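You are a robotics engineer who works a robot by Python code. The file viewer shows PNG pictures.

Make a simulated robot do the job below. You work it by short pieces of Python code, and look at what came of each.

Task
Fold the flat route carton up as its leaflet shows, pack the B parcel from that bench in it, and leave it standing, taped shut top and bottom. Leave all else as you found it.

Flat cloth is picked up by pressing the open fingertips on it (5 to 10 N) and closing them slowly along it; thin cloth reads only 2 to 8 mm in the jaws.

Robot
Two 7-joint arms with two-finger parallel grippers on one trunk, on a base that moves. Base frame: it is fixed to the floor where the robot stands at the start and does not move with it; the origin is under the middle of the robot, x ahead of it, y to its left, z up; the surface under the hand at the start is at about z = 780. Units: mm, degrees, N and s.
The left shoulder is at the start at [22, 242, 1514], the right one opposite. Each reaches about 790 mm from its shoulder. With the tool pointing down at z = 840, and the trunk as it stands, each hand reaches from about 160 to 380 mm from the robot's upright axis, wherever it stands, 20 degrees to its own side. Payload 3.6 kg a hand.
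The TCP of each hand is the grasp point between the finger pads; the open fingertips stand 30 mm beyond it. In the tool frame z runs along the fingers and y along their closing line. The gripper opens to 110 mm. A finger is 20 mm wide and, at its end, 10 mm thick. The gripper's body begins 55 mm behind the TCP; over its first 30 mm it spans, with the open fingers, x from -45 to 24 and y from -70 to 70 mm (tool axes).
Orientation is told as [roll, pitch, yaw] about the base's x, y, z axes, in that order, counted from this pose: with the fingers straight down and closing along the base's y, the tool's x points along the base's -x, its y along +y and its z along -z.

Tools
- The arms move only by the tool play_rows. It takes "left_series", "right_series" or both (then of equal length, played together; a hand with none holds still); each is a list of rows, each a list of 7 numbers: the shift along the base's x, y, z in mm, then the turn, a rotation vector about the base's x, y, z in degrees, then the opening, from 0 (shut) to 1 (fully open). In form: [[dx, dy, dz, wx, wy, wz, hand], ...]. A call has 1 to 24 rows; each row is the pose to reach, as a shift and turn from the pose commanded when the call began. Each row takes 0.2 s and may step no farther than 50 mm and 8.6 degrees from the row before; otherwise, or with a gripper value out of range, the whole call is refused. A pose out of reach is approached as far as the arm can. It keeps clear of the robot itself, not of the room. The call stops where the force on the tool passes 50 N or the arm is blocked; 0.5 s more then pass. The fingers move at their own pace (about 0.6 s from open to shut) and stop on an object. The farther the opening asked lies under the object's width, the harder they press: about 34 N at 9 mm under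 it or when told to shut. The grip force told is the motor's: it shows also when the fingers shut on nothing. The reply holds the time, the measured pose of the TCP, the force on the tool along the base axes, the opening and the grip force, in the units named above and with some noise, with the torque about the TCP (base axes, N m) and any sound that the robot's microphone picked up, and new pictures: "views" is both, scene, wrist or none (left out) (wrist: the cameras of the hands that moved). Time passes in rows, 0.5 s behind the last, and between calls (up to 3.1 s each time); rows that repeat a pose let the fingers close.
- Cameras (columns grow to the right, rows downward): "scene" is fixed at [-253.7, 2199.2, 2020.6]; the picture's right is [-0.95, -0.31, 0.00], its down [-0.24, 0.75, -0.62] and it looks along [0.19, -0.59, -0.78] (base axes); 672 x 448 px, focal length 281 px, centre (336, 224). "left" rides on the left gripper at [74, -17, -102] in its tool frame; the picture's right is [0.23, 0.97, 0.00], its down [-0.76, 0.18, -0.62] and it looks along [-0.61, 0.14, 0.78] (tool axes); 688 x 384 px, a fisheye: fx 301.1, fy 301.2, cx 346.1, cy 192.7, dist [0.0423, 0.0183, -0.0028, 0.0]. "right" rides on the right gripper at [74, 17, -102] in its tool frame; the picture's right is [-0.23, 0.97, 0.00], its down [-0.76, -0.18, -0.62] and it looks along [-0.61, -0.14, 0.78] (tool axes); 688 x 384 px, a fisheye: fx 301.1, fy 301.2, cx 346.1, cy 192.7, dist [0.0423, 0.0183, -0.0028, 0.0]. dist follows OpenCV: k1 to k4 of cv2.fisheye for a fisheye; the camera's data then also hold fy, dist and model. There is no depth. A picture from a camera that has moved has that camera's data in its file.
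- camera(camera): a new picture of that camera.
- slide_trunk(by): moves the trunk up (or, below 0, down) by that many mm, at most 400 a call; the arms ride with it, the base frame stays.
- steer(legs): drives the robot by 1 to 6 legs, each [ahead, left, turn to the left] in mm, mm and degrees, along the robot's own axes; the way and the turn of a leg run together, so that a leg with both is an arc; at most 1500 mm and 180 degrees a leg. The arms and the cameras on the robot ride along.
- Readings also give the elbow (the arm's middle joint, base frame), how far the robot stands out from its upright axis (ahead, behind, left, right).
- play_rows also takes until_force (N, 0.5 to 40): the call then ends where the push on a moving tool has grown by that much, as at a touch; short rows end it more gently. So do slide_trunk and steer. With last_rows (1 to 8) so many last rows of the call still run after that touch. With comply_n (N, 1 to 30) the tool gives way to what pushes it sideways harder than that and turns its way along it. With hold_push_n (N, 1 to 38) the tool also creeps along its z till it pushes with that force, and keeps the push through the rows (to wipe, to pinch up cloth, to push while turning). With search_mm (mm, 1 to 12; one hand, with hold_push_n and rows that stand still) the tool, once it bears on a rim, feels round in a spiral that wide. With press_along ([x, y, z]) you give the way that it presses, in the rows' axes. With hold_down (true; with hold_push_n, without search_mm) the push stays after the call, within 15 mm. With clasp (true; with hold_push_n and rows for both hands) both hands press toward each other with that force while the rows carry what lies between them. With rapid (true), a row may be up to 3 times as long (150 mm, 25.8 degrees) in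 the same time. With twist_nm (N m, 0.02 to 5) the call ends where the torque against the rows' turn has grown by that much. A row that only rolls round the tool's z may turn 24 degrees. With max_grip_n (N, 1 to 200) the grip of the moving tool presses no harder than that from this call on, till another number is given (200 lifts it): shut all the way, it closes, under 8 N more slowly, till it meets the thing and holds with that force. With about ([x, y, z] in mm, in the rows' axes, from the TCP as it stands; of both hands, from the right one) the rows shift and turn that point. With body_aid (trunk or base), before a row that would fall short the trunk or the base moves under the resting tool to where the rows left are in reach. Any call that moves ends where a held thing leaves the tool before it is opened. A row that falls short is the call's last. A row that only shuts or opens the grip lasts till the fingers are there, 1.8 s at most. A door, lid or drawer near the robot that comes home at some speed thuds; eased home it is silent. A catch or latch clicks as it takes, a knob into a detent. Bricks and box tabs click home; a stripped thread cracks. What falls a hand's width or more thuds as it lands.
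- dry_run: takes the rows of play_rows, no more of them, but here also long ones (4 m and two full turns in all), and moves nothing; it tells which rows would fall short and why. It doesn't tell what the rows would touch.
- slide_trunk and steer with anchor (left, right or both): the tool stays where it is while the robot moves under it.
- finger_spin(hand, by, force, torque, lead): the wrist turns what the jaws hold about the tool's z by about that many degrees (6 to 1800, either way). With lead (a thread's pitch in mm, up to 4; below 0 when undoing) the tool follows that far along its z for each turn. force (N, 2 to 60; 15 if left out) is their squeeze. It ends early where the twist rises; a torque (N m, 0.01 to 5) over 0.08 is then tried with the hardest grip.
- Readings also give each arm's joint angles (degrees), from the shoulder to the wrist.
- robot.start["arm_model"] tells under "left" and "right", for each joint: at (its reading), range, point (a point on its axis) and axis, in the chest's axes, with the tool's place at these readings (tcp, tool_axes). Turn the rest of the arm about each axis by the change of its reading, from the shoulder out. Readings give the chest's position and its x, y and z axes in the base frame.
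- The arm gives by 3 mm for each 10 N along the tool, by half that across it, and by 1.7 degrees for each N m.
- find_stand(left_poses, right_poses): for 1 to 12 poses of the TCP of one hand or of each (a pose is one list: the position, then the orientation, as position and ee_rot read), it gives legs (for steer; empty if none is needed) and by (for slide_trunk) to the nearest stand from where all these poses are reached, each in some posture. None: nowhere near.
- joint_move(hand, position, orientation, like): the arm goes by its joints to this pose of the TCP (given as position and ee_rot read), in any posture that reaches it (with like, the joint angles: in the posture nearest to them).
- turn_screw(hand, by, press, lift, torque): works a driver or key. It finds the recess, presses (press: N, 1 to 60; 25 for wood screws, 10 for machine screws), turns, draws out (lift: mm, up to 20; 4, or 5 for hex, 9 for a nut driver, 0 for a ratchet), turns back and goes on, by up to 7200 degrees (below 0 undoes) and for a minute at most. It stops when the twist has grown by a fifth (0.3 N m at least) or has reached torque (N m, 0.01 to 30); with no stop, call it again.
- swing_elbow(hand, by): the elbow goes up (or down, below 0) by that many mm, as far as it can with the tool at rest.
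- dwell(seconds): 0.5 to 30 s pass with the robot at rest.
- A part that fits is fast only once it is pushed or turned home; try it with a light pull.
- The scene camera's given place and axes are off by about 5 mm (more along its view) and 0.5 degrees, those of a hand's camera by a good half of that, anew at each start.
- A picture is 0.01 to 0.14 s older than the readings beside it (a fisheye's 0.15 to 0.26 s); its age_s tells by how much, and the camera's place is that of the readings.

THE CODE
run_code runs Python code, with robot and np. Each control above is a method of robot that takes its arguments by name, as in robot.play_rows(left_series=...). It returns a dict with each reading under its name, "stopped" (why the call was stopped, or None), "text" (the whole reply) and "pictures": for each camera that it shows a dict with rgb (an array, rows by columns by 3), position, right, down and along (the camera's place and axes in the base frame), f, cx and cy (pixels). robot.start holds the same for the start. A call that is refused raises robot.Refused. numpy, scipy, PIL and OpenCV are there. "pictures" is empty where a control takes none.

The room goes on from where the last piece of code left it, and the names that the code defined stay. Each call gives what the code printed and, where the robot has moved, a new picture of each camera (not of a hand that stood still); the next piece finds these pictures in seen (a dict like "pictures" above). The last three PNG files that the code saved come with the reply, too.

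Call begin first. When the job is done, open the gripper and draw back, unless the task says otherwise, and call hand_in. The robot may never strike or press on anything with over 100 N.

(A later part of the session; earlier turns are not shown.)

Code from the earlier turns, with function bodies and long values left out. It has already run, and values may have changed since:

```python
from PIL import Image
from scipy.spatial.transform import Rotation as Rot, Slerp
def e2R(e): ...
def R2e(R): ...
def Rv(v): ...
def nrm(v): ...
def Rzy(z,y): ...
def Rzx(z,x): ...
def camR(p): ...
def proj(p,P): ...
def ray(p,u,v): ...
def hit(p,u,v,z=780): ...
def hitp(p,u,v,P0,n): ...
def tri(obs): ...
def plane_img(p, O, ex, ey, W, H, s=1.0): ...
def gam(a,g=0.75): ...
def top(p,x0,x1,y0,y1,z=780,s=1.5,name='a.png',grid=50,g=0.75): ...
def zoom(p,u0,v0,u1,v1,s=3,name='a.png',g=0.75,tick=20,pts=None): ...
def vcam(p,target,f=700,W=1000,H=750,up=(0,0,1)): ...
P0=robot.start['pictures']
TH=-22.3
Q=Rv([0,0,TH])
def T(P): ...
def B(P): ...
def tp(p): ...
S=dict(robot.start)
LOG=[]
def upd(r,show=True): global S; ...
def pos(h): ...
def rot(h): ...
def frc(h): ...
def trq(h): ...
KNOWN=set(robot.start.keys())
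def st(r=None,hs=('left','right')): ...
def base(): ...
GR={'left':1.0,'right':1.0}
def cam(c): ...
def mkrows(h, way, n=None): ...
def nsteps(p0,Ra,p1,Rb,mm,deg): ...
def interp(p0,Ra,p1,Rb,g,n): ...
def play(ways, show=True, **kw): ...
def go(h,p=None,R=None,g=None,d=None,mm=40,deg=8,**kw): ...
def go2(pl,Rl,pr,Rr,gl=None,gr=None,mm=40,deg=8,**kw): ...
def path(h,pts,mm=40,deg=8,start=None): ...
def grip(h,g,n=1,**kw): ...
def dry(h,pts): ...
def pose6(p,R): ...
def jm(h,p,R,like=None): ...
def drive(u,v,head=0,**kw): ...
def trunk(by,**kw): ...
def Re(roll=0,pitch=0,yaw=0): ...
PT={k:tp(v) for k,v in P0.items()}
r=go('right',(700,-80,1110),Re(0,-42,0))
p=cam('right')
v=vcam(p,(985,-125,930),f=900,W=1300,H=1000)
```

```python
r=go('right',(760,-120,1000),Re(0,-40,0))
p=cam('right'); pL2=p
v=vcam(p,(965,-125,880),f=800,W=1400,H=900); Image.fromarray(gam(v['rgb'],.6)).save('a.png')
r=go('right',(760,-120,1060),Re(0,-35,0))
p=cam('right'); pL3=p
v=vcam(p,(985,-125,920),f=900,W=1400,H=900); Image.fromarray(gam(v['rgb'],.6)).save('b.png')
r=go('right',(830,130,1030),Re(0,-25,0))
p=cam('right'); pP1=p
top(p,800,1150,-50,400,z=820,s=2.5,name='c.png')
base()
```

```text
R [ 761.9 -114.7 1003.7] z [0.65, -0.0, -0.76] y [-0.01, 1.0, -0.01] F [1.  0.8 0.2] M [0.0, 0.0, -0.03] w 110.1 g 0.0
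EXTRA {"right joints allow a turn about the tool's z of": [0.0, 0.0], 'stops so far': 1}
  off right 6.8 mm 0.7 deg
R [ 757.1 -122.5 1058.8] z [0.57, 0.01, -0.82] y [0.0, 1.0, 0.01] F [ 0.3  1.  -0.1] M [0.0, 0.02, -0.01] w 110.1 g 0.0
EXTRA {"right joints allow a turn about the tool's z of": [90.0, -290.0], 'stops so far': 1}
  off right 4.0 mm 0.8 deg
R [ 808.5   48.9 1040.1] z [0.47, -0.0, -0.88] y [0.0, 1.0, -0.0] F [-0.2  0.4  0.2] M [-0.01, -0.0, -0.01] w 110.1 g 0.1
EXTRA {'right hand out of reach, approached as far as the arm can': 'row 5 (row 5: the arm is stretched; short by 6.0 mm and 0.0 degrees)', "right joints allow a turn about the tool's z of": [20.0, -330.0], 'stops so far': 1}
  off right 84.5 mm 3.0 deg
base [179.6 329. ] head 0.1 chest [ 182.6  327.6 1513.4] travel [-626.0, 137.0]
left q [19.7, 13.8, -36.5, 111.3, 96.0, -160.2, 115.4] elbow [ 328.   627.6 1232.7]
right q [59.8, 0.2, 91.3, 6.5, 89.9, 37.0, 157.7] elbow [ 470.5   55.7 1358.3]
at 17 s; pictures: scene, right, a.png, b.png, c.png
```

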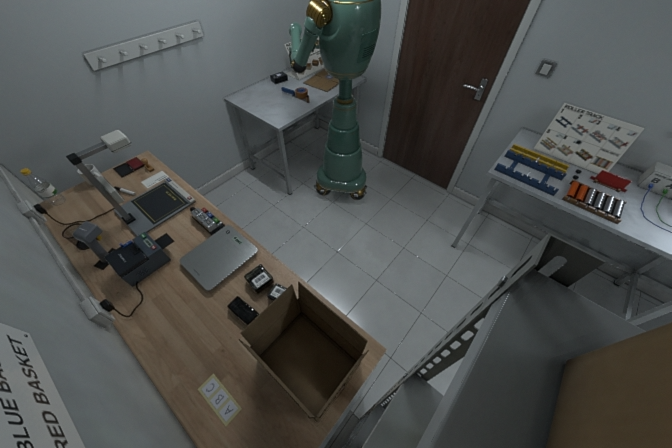

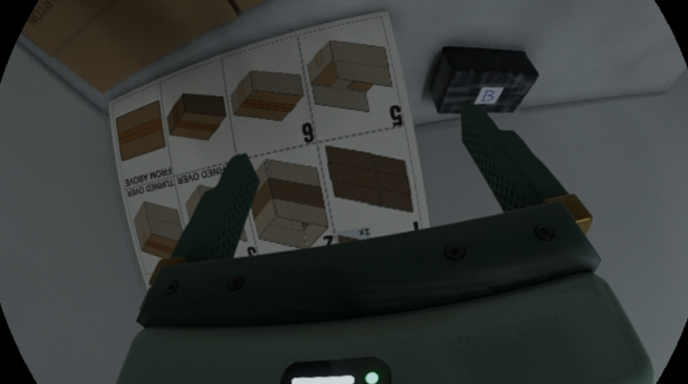

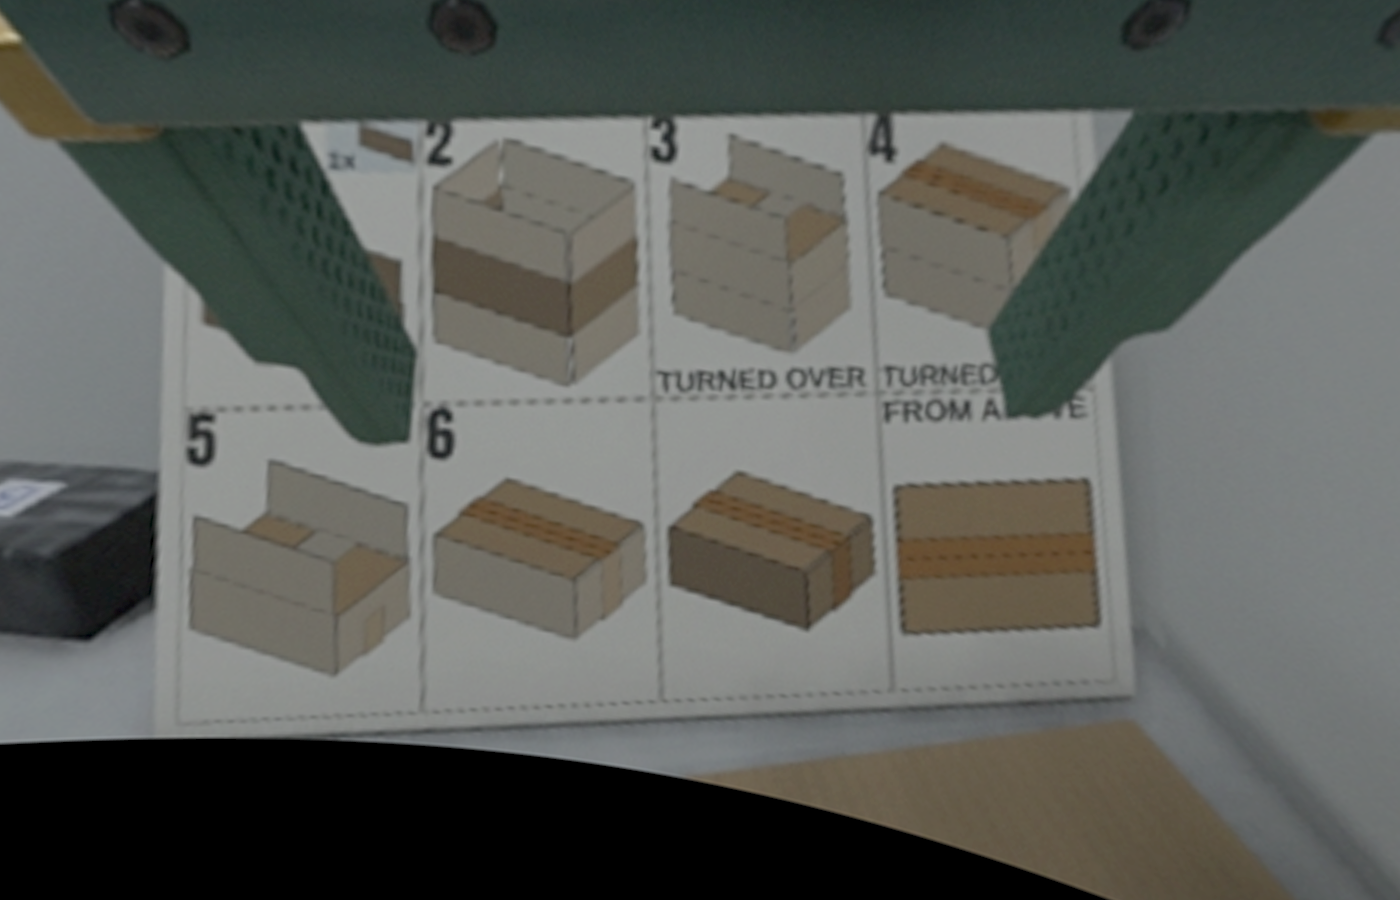

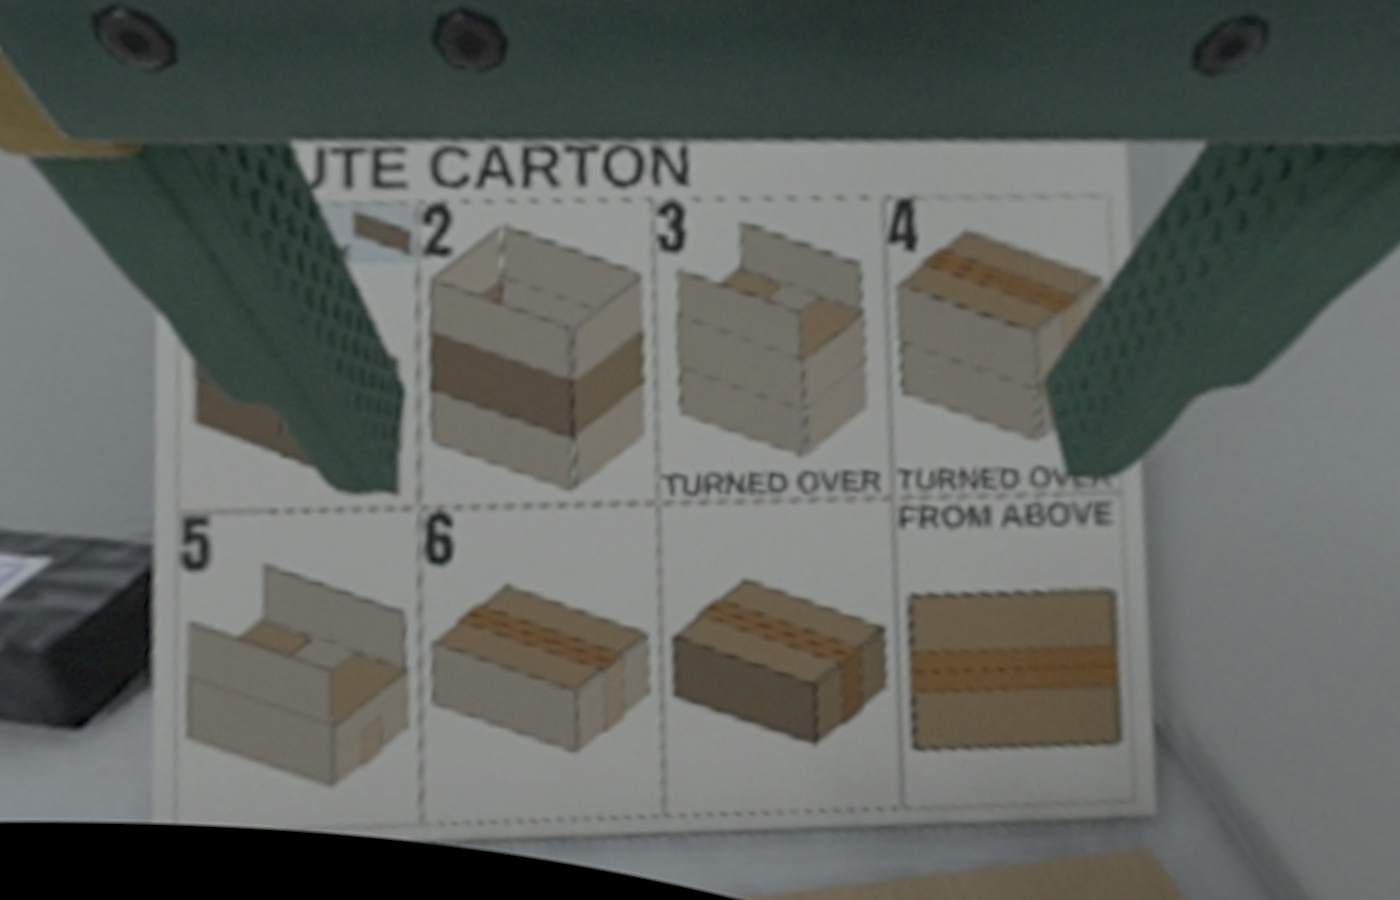

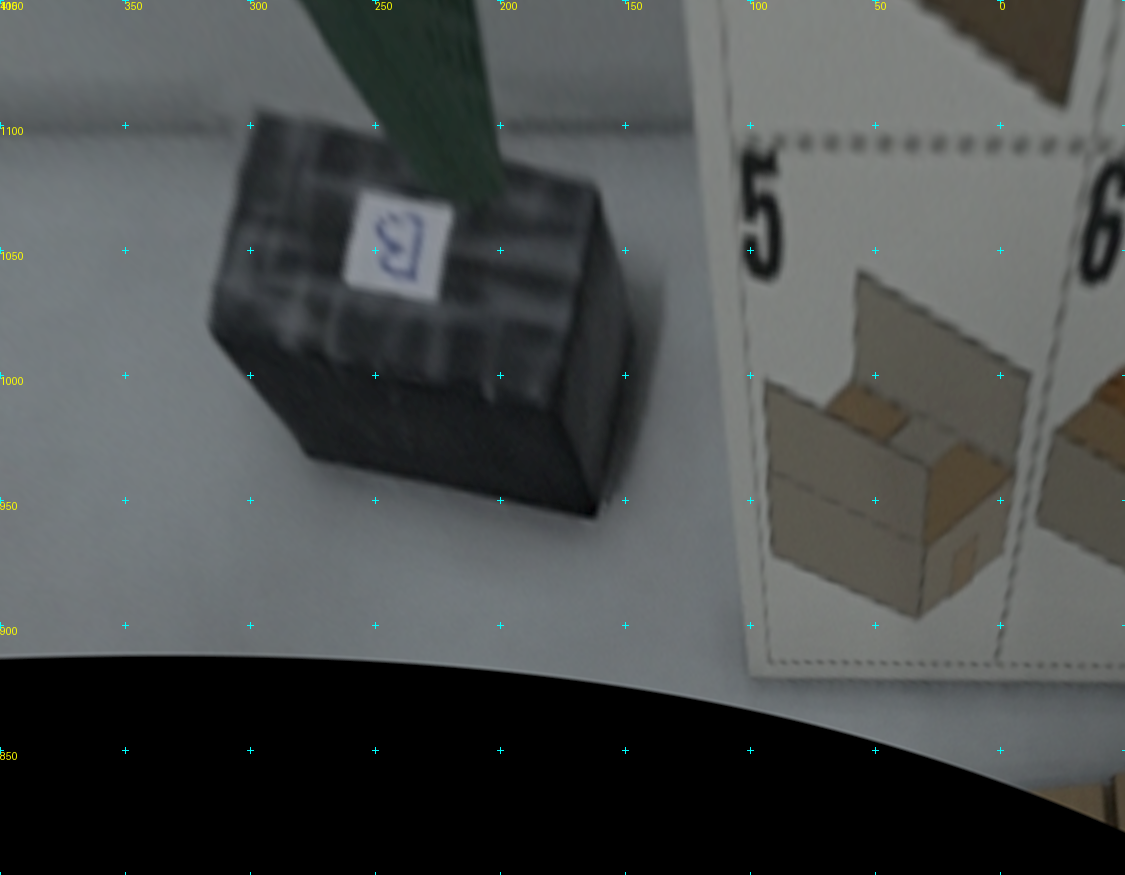

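```python
r=go('right',(660,-60,1130),Re(0,-15,0))
p=cam('right'); pC1=p
top(p,480,950,-400,200,z=786,s=2.2,name='a.png')
r=go('right',(640,-70,1180),Re(0,-12,0))
p=cam('right'); pC2=p
top(p,480,950,-400,200,z=786,s=2.2,name='b.png')
base()
```

```text
R [ 658.2  -54.8 1129.6] z [0.26, 0.0, -0.96] y [-0.0, 1.0, 0.0] F [-0.5  0.1 -0.3] M [0.03, -0.02, 0.03] w 110.1 g 0.0
EXTRA {"right joints allow a turn about the tool's z of": [80.0, -310.0], 'stops so far': 1}
  off right 5.5 mm 0.3 deg
R [ 640.2  -70.9 1176.5] z [0.21, 0.0, -0.98] y [0.0, 1.0, 0.0] F [ 0.8  0.1 -0.3] M [0.01, -0.02, 0.0] w 110.1 g 0.1
EXTRA {"right joints allow a turn about the tool's z of": [90.0, -300.0], 'stops so far': 1}
  off right 3.6 mm 0.3 deg
base [179.6 329. ] head 0.1 chest [ 182.8  327.9 1513. ] travel [-626.0, 137.0]
left q [20.0, 14.1, -36.9, 111.4, 96.1, -159.6, 115.4] elbow [ 324.5  629.  1231. ]
right q [31.6, -4.0, 34.1, 93.4, 113.9, 136.6, 92.6] elbow [ 384.8   89.5 1260.1]
at 21 s; pictures: scene, right, a.png, b.png
```

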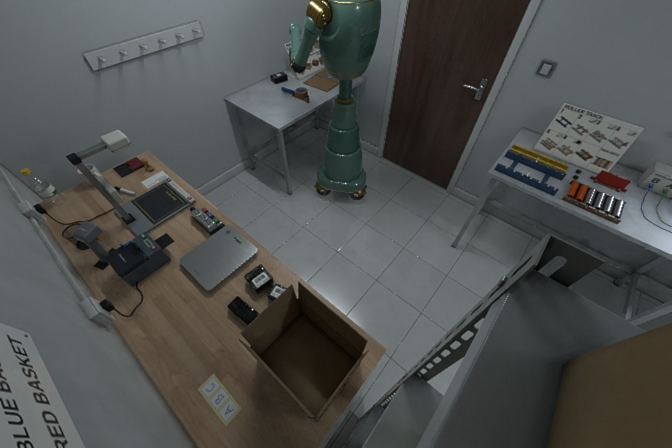

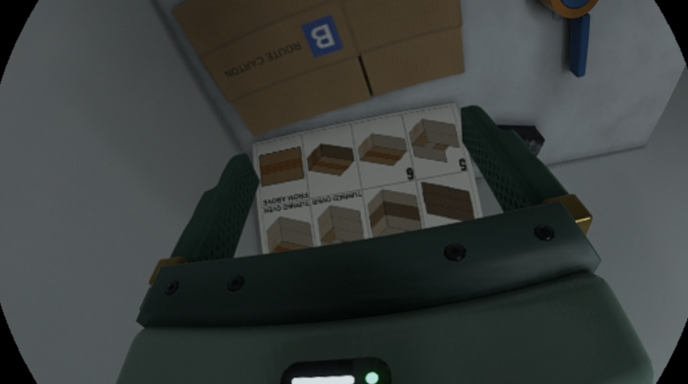

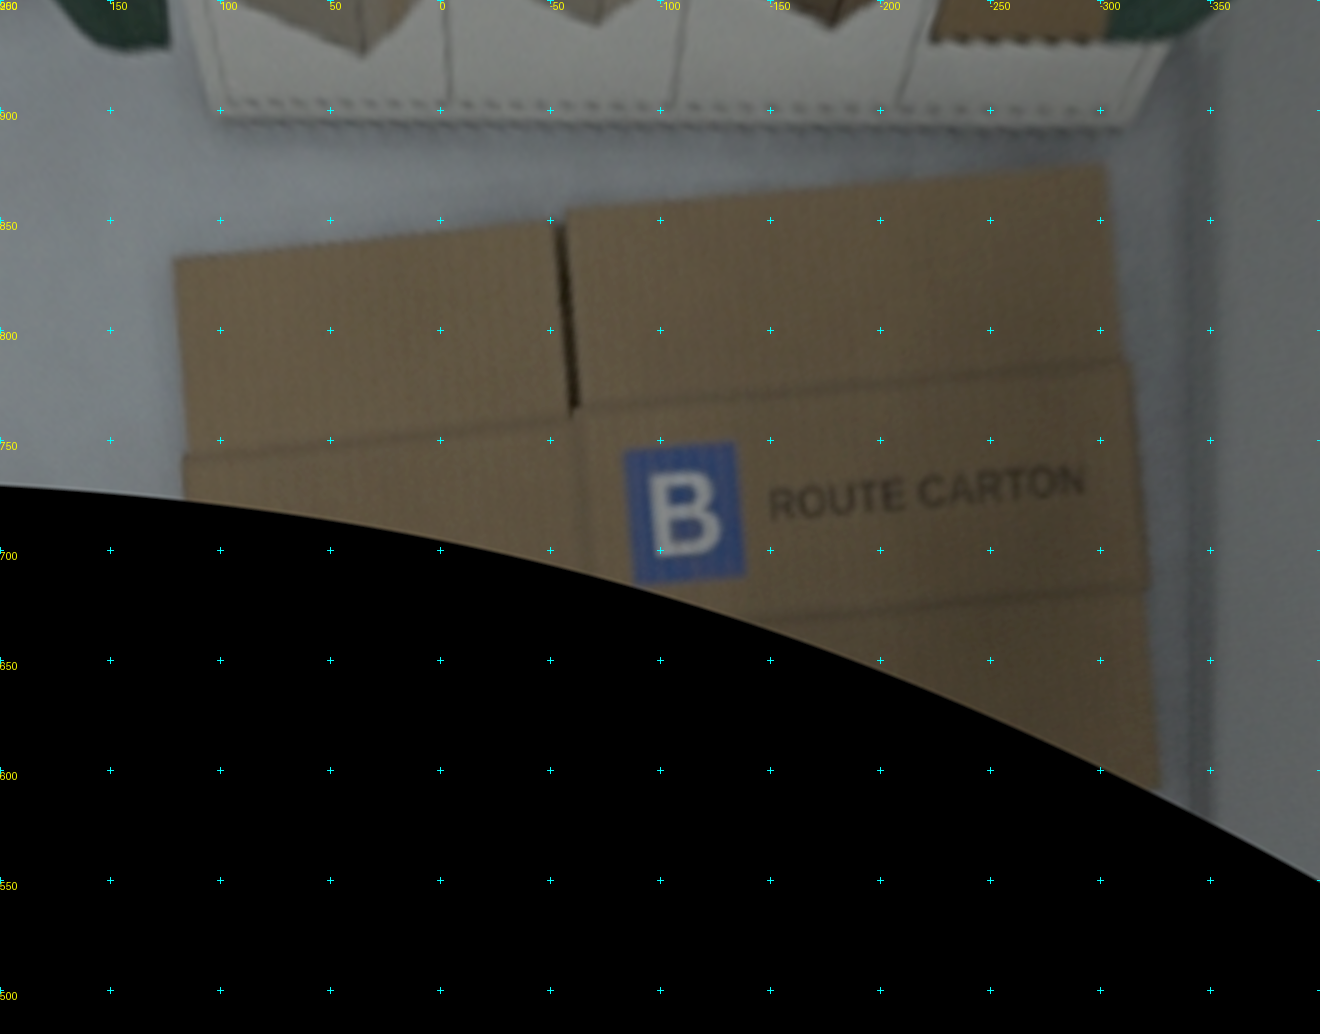

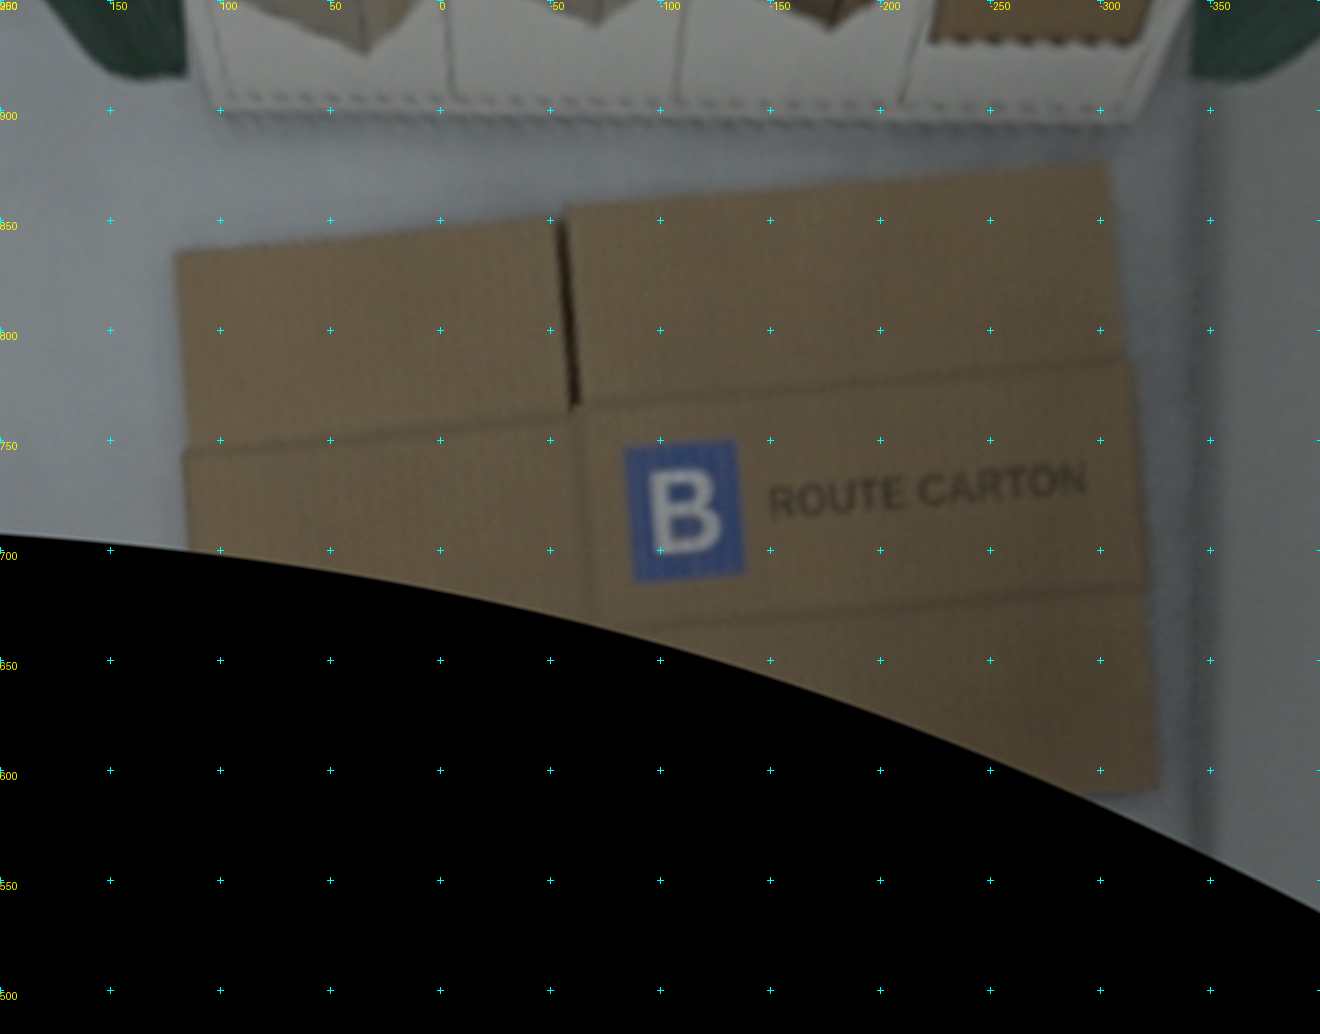

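```python
r=trunk(-150)
r=go('right',(520,-60,930),Re(0,-15,0))
p=cam('right'); pC3=p
v=vcam(p,(590,-80,785),f=700,W=1400,H=700); Image.fromarray(gam(v['rgb'],.6)).save('a.png')
r=go('left',(640,380,1010),Re(0,0,0))
p=cam('left'); pG1=p
top(p,480,950,200,520,z=815,s=2.5,name='b.png')
base()
```

```text
L [ 526.1  445.9 1000. ] z [-0.0, -0.0, -1.0] y [0.0, 1.0, -0.0] F [ 0.9 -0.6  0.1] M [0.01, 0.04, 0.02] w 110.1 g 0.1
R [ 640.7  -74.3 1029.4] z [0.21, 0.0, -0.98] y [0.0, 1.0, 0.0] F [0.9 0.7 0. ] M [0.02, -0.04, -0.02] w 110.1 g 0.0
EXTRA {'stops so far': 1}
base [179.6 329. ] head 0.1 chest [ 193.7  328.3 1364.2] travel [-476.0, 287.0]
left q [53.0, 34.1, -78.0, 113.8, 93.2, -112.6, 112.4] elbow [ 429.6  719.5 1194.6]
right q [44.8, -16.8, 54.7, 95.9, 101.3, 125.1, 81.3] elbow [ 430.2  151.5 1150.6]
R [521.3 -62.3 928.9] z [0.26, -0.0, -0.97] y [-0.0, 1.0, -0.01] F [-0.2  0.9  0.1] M [0.03, 0.0, -0.03] w 110.1 g 0.0
EXTRA {"right joints allow a turn about the tool's z of": [0.0, -300.0], 'stops so far': 1}
L [ 639.2  381.1 1007.9] z [-0.0, -0.0, -1.0] y [0.01, 1.0, -0.0] F [-0.4 -0.2  0.1] M [-0.0, 0.01, 0.0] w 110.1 g 0.0
EXTRA {"left joints allow a turn about the tool's z of": [270.0, -70.0], 'stops so far': 1}
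base [179.6 329. ] head 0.1 chest [ 194.2  328.1 1363.8] travel [-476.0, 287.0]
left q [60.6, 15.2, -74.5, 81.4, 95.4, -111.0, 97.7] elbow [ 482.1  622.2 1207.3]
right q [3.2, -6.2, 34.2, 110.7, 142.8, 117.8, 105.7] elbow [ 239.7  102.3 1050.1]
at 27 s; pictures: scene, right, left, a.png, b.png
```

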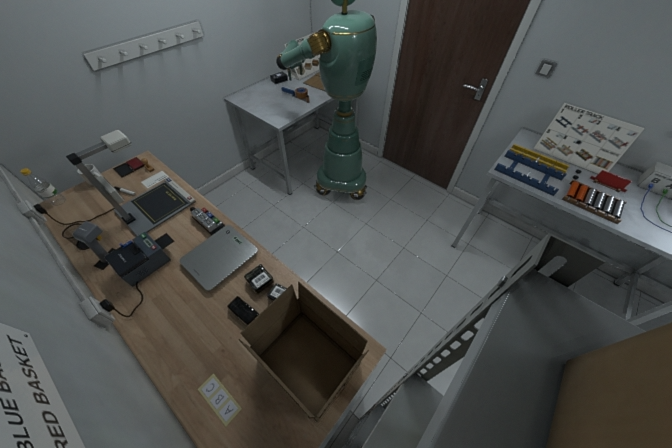

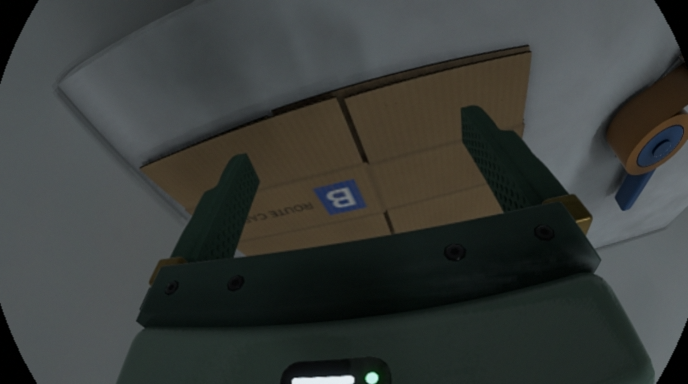

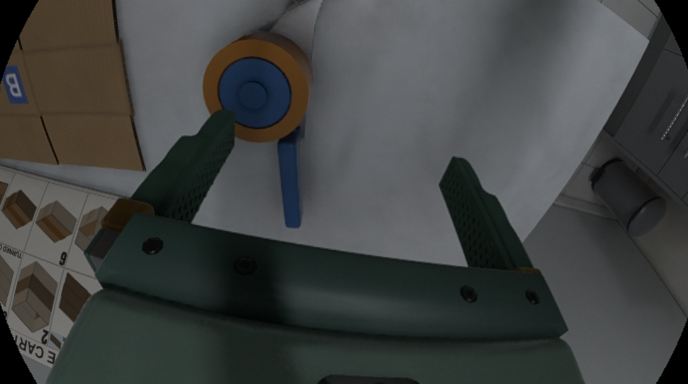

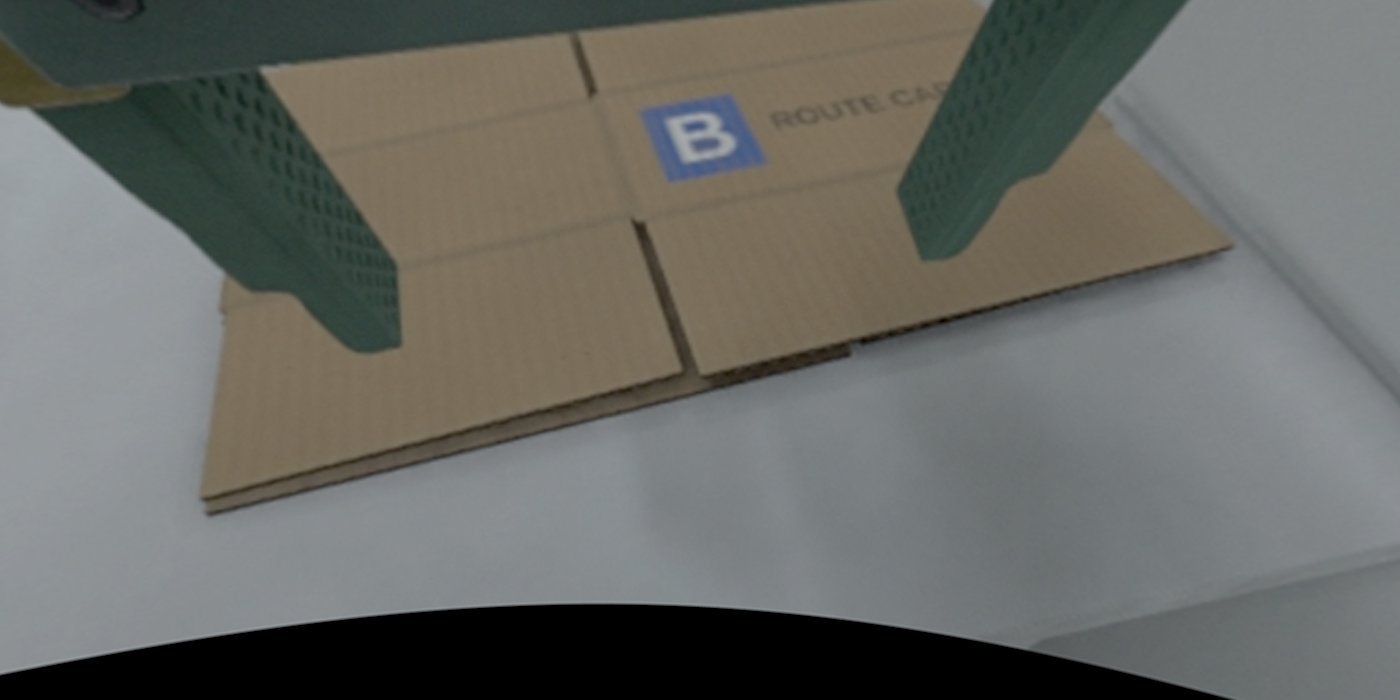

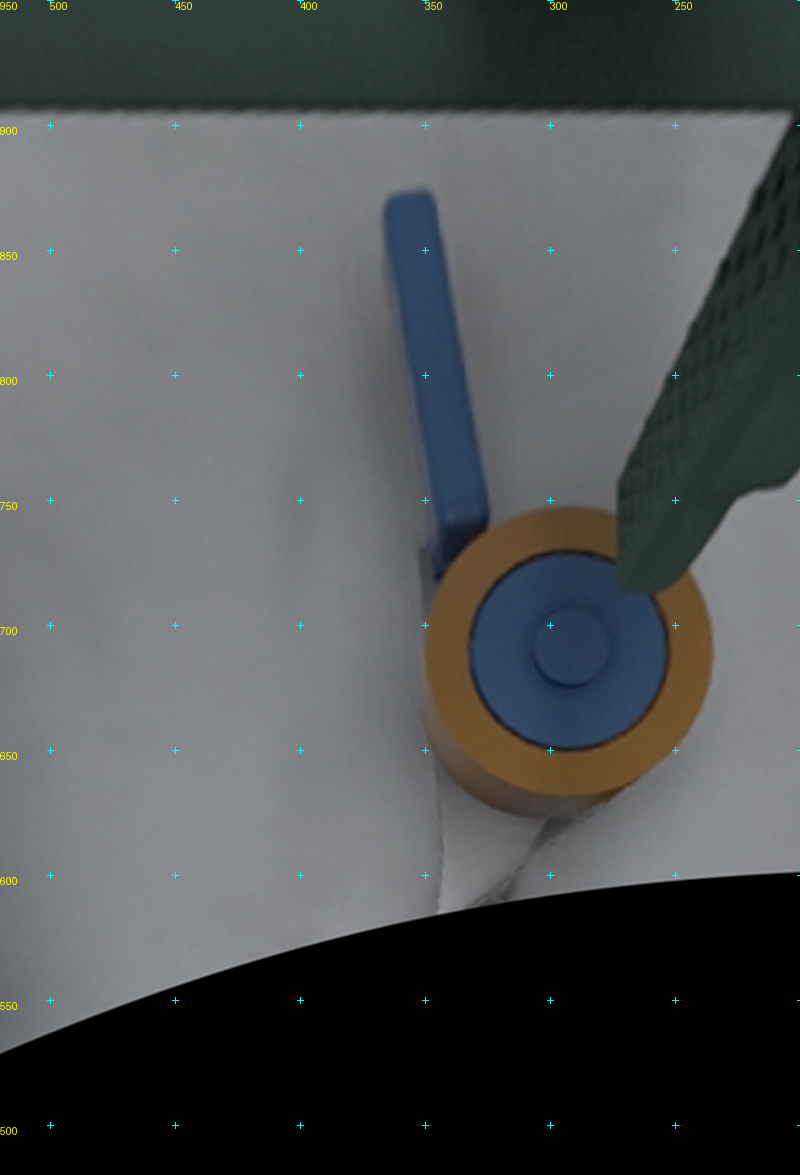

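```python
r=go('left',(560,340,1000),Re(0,0,0))
p=cam('left'); pG2=p
top(p,500,900,200,460,z=835,s=3,name='a.png',g=.6)
r=go('left',(520,370,900),Re(0,-15,0))
p=cam('left'); pG3=p
v=vcam(p,(600,320,810),f=900,W=1100,H=900); Image.fromarray(gam(v['rgb'],.6)).save('b.png')
r=go('right',(560,130,910),Re(25,-10,25))
p=cam('right'); pG4=p
v=vcam(p,(640,320,810),f=900,W=1100,H=900); Image.fromarray(gam(v['rgb'],.6)).save('c.png')
base()
```

```text
L [ 563.6  340.7 1002.6] z [0.01, 0.0, -1.0] y [-0.01, 1.0, 0.0] F [ 1.   0.1 -0.9] M [0.01, 0.0, 0.04] w 110.1 g 0.2
EXTRA {"left joints allow a turn about the tool's z of": [280.0, -60.0], 'stops so far': 1}
  off left 4.5 mm 0.5 deg
L [518.1 368.2 900.6] z [0.26, 0.0, -0.97] y [-0.0, 1.0, 0.0] F [-0.6  0.5 -0.2] M [-0.0, -0.02, 0.0] w 110.1 g 0.1
EXTRA {"left joints allow a turn about the tool's z of": [320.0, -100.0], 'stops so far': 1}
R [557.8 134.9 910.3] z [-0.04, 0.45, -0.89] y [-0.45, 0.79, 0.42] F [-0.7 -0.6  0.2] M [-0.01, -0.02, -0.01] w 110.1 g 0.0
EXTRA {"right joints allow a turn about the tool's z of": [0.0, -280.0], 'stops so far': 1}
  off right 5.3 mm 0.5 deg
base [179.6 329. ] head 0.1 chest [ 194.5  327.1 1361.7] travel [-476.0, 287.0]
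left q [43.4, 19.7, -88.6, 100.6, 57.5, -99.2, 115.3] elbow [ 415.7  645.  1133.7]
right q [10.3, -6.5, 13.3, 93.4, 146.2, 137.4, 93.1] elbow [ 287.6  116.1 1058.6]
at 31 s; pictures: scene, right, left, a.png, b.png, c.png
```

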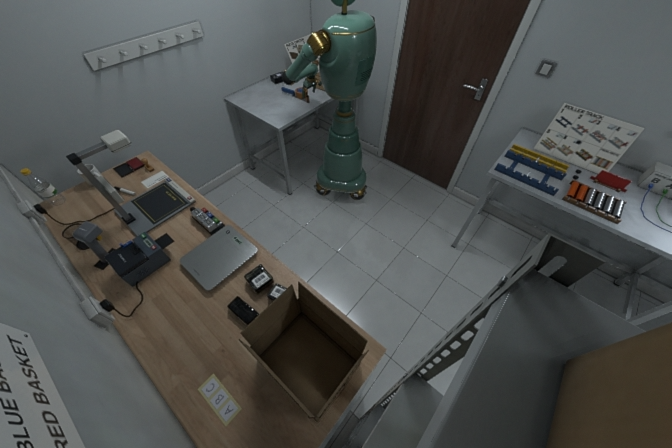

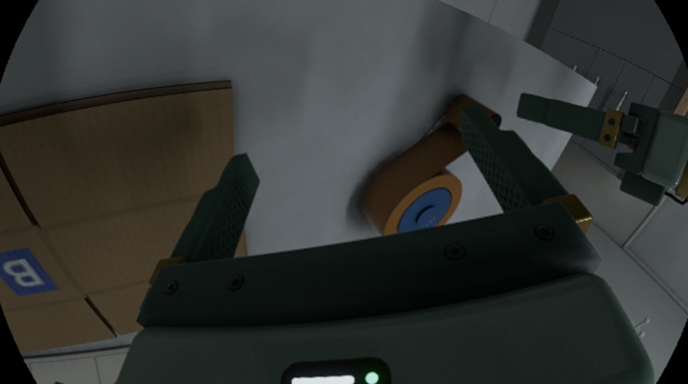

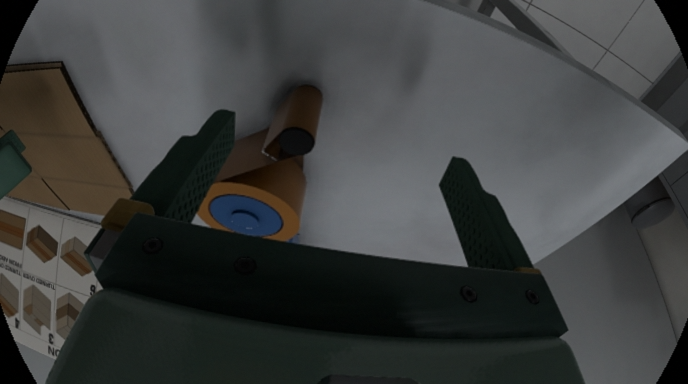

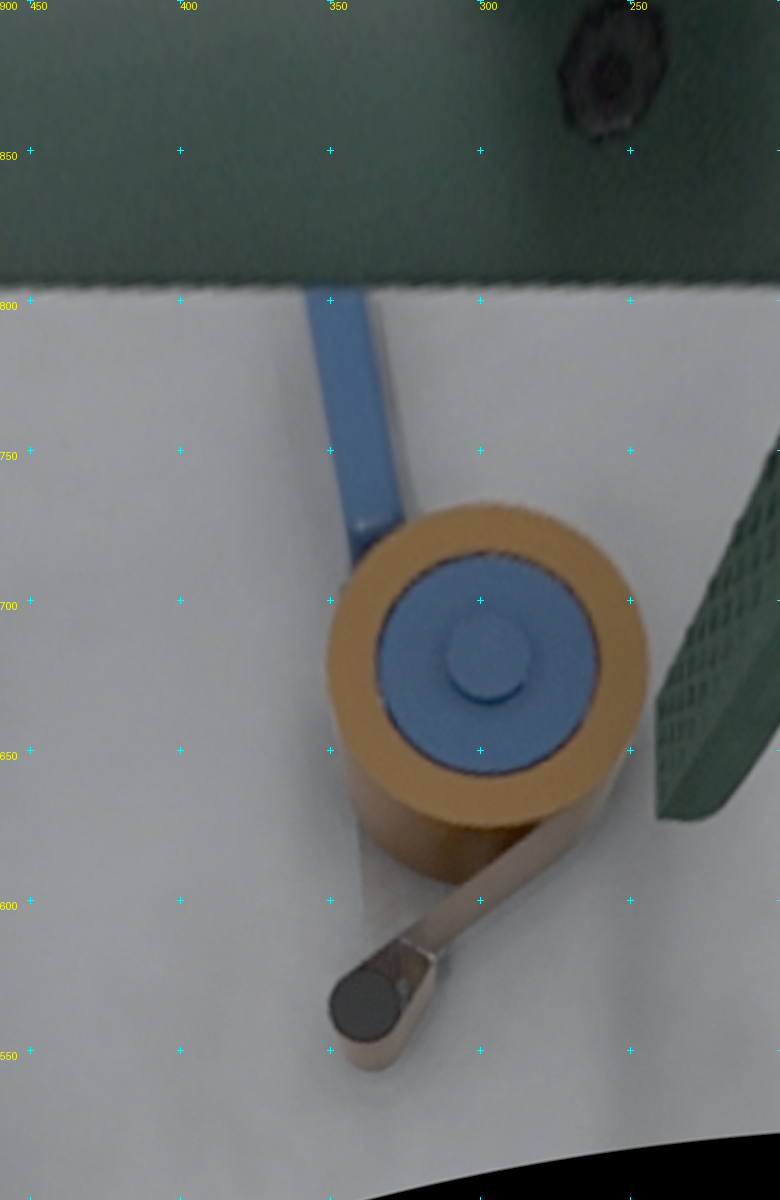

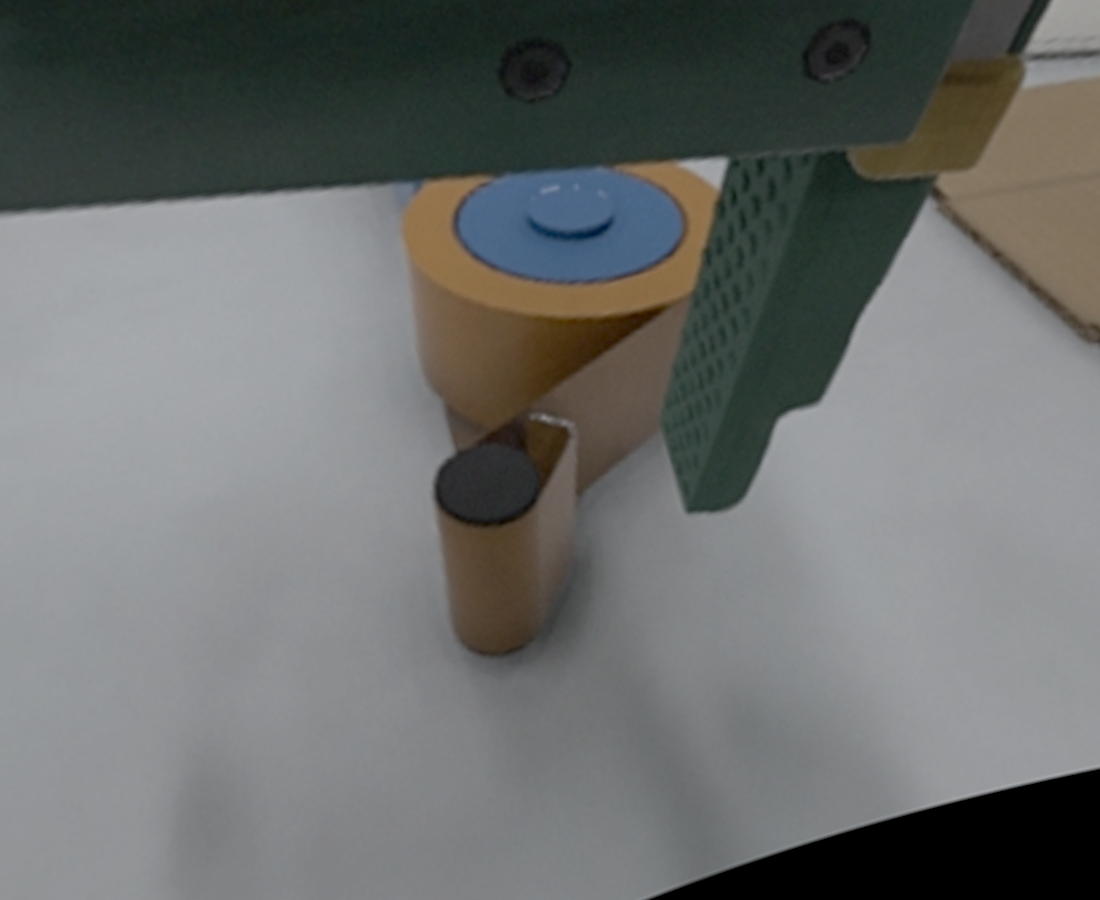

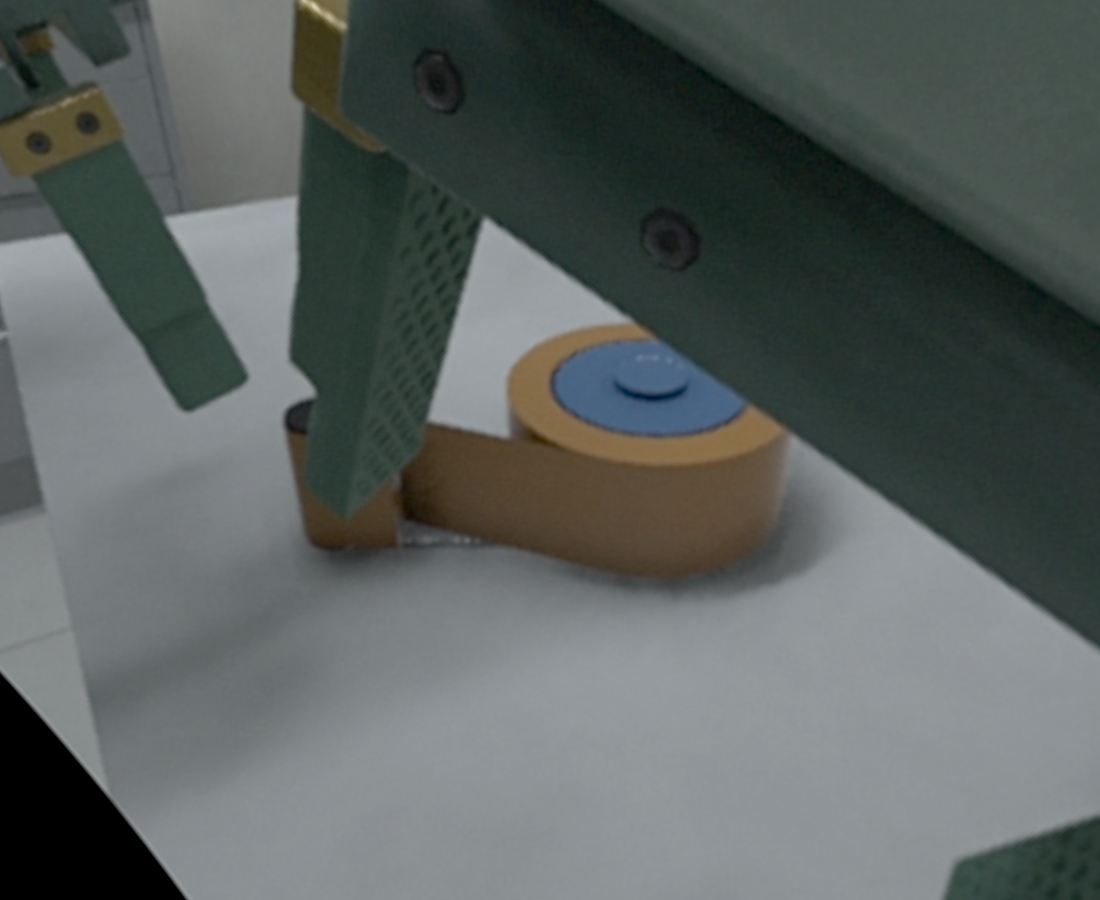

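```python
r=go('right',(540,-20,1000),Re(0,-10,0))
r=go('left',(600,345,930),Re(0,10,0))
r=go('left',(600,345,885),Re(0,20,0))
p=cam('left'); pG5=p; print(p['position'])
top(p,530,680,270,380,z=835,s=7,name='a.png',g=.6,grid=10)
r=go('left',(640,380,930),Re(0,5,0))
r=go('left',(720,450,900),Re(0,-10,-50))
p=cam('left'); pG6=p; print(p['position'])
v=vcam(p,(720,335,805),f=600,W=1300,H=800); Image.fromarray(gam(v['rgb'],.6)).save('b.png')
base()
```

```text
R [538.4 -22.9 997.9] z [0.18, -0.0, -0.98] y [0.0, 1.0, -0.0] F [ 0.4 -1.3 -0.7] M [0.0, 0.0, -0.03] w 110.1 g 0.1
EXTRA {"right joints allow a turn about the tool's z of": [50.0, -310.0], 'stops so far': 1}
  off right 4.0 mm 0.3 deg
L [602.3 345.5 930.1] z [-0.18, -0.0, -0.98] y [-0.0, 1.0, -0.0] F [ 0.4  0.3 -0.2] M [-0.01, -0.0, 0.02] w 110.1 g 0.1
EXTRA {"left joints allow a turn about the tool's z of": [260.0, -80.0], 'stops so far': 1}
L [596.1 343.8 885.3] z [-0.35, 0.0, -0.94] y [0.0, 1.0, 0.0] F [-0.   1.2  0. ] M [0.03, 0.03, 0.01] w 110.1 g 0.1
EXTRA {"left joints allow a turn about the tool's z of": [240.0, -100.0], 'stops so far': 1}
  off left 4.1 mm 0.4 deg
[ 564.4  326.8 1006.8]
L [644.6 377.4 930.9] z [-0.08, -0.0, -1.0] y [-0.0, 1.0, -0.0] F [-1.2  0.2 -0.3] M [0.01, 0.01, 0.0] w 110.1 g 0.0
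EXTRA {"left joints allow a turn about the tool's z of": [250.0, -80.0], 'stops so far': 1}
  off left 5.3 mm 0.6 deg
L [716.5 455.2 900. ] z [0.11, -0.13, -0.99] y [0.76, 0.64, 0.0] F [-0.1 -0.4 -0.7] M [0.01, 0.0, -0.01] w 110.1 g 0.1
EXTRA {"left joints allow a turn about the tool's z of": [180.0, -170.0], 'stops so far': 1}
  off left 6.3 mm 0.1 deg
[648.1 512.8 987.7]
base [179.6 329. ] head 0.1 chest [ 194.7  327.  1361.7] travel [-476.0, 287.0]
left q [54.2, 15.4, -71.3, 53.6, 80.0, -76.1, 7.7] elbow [ 464.2  623.  1179. ]
right q [4.5, 6.5, 16.8, 118.4, 129.1, 147.8, 107.4] elbow [ 254.1   43.5 1055.4]
at 38 s; pictures: scene, right, left, a.png, b.png
```

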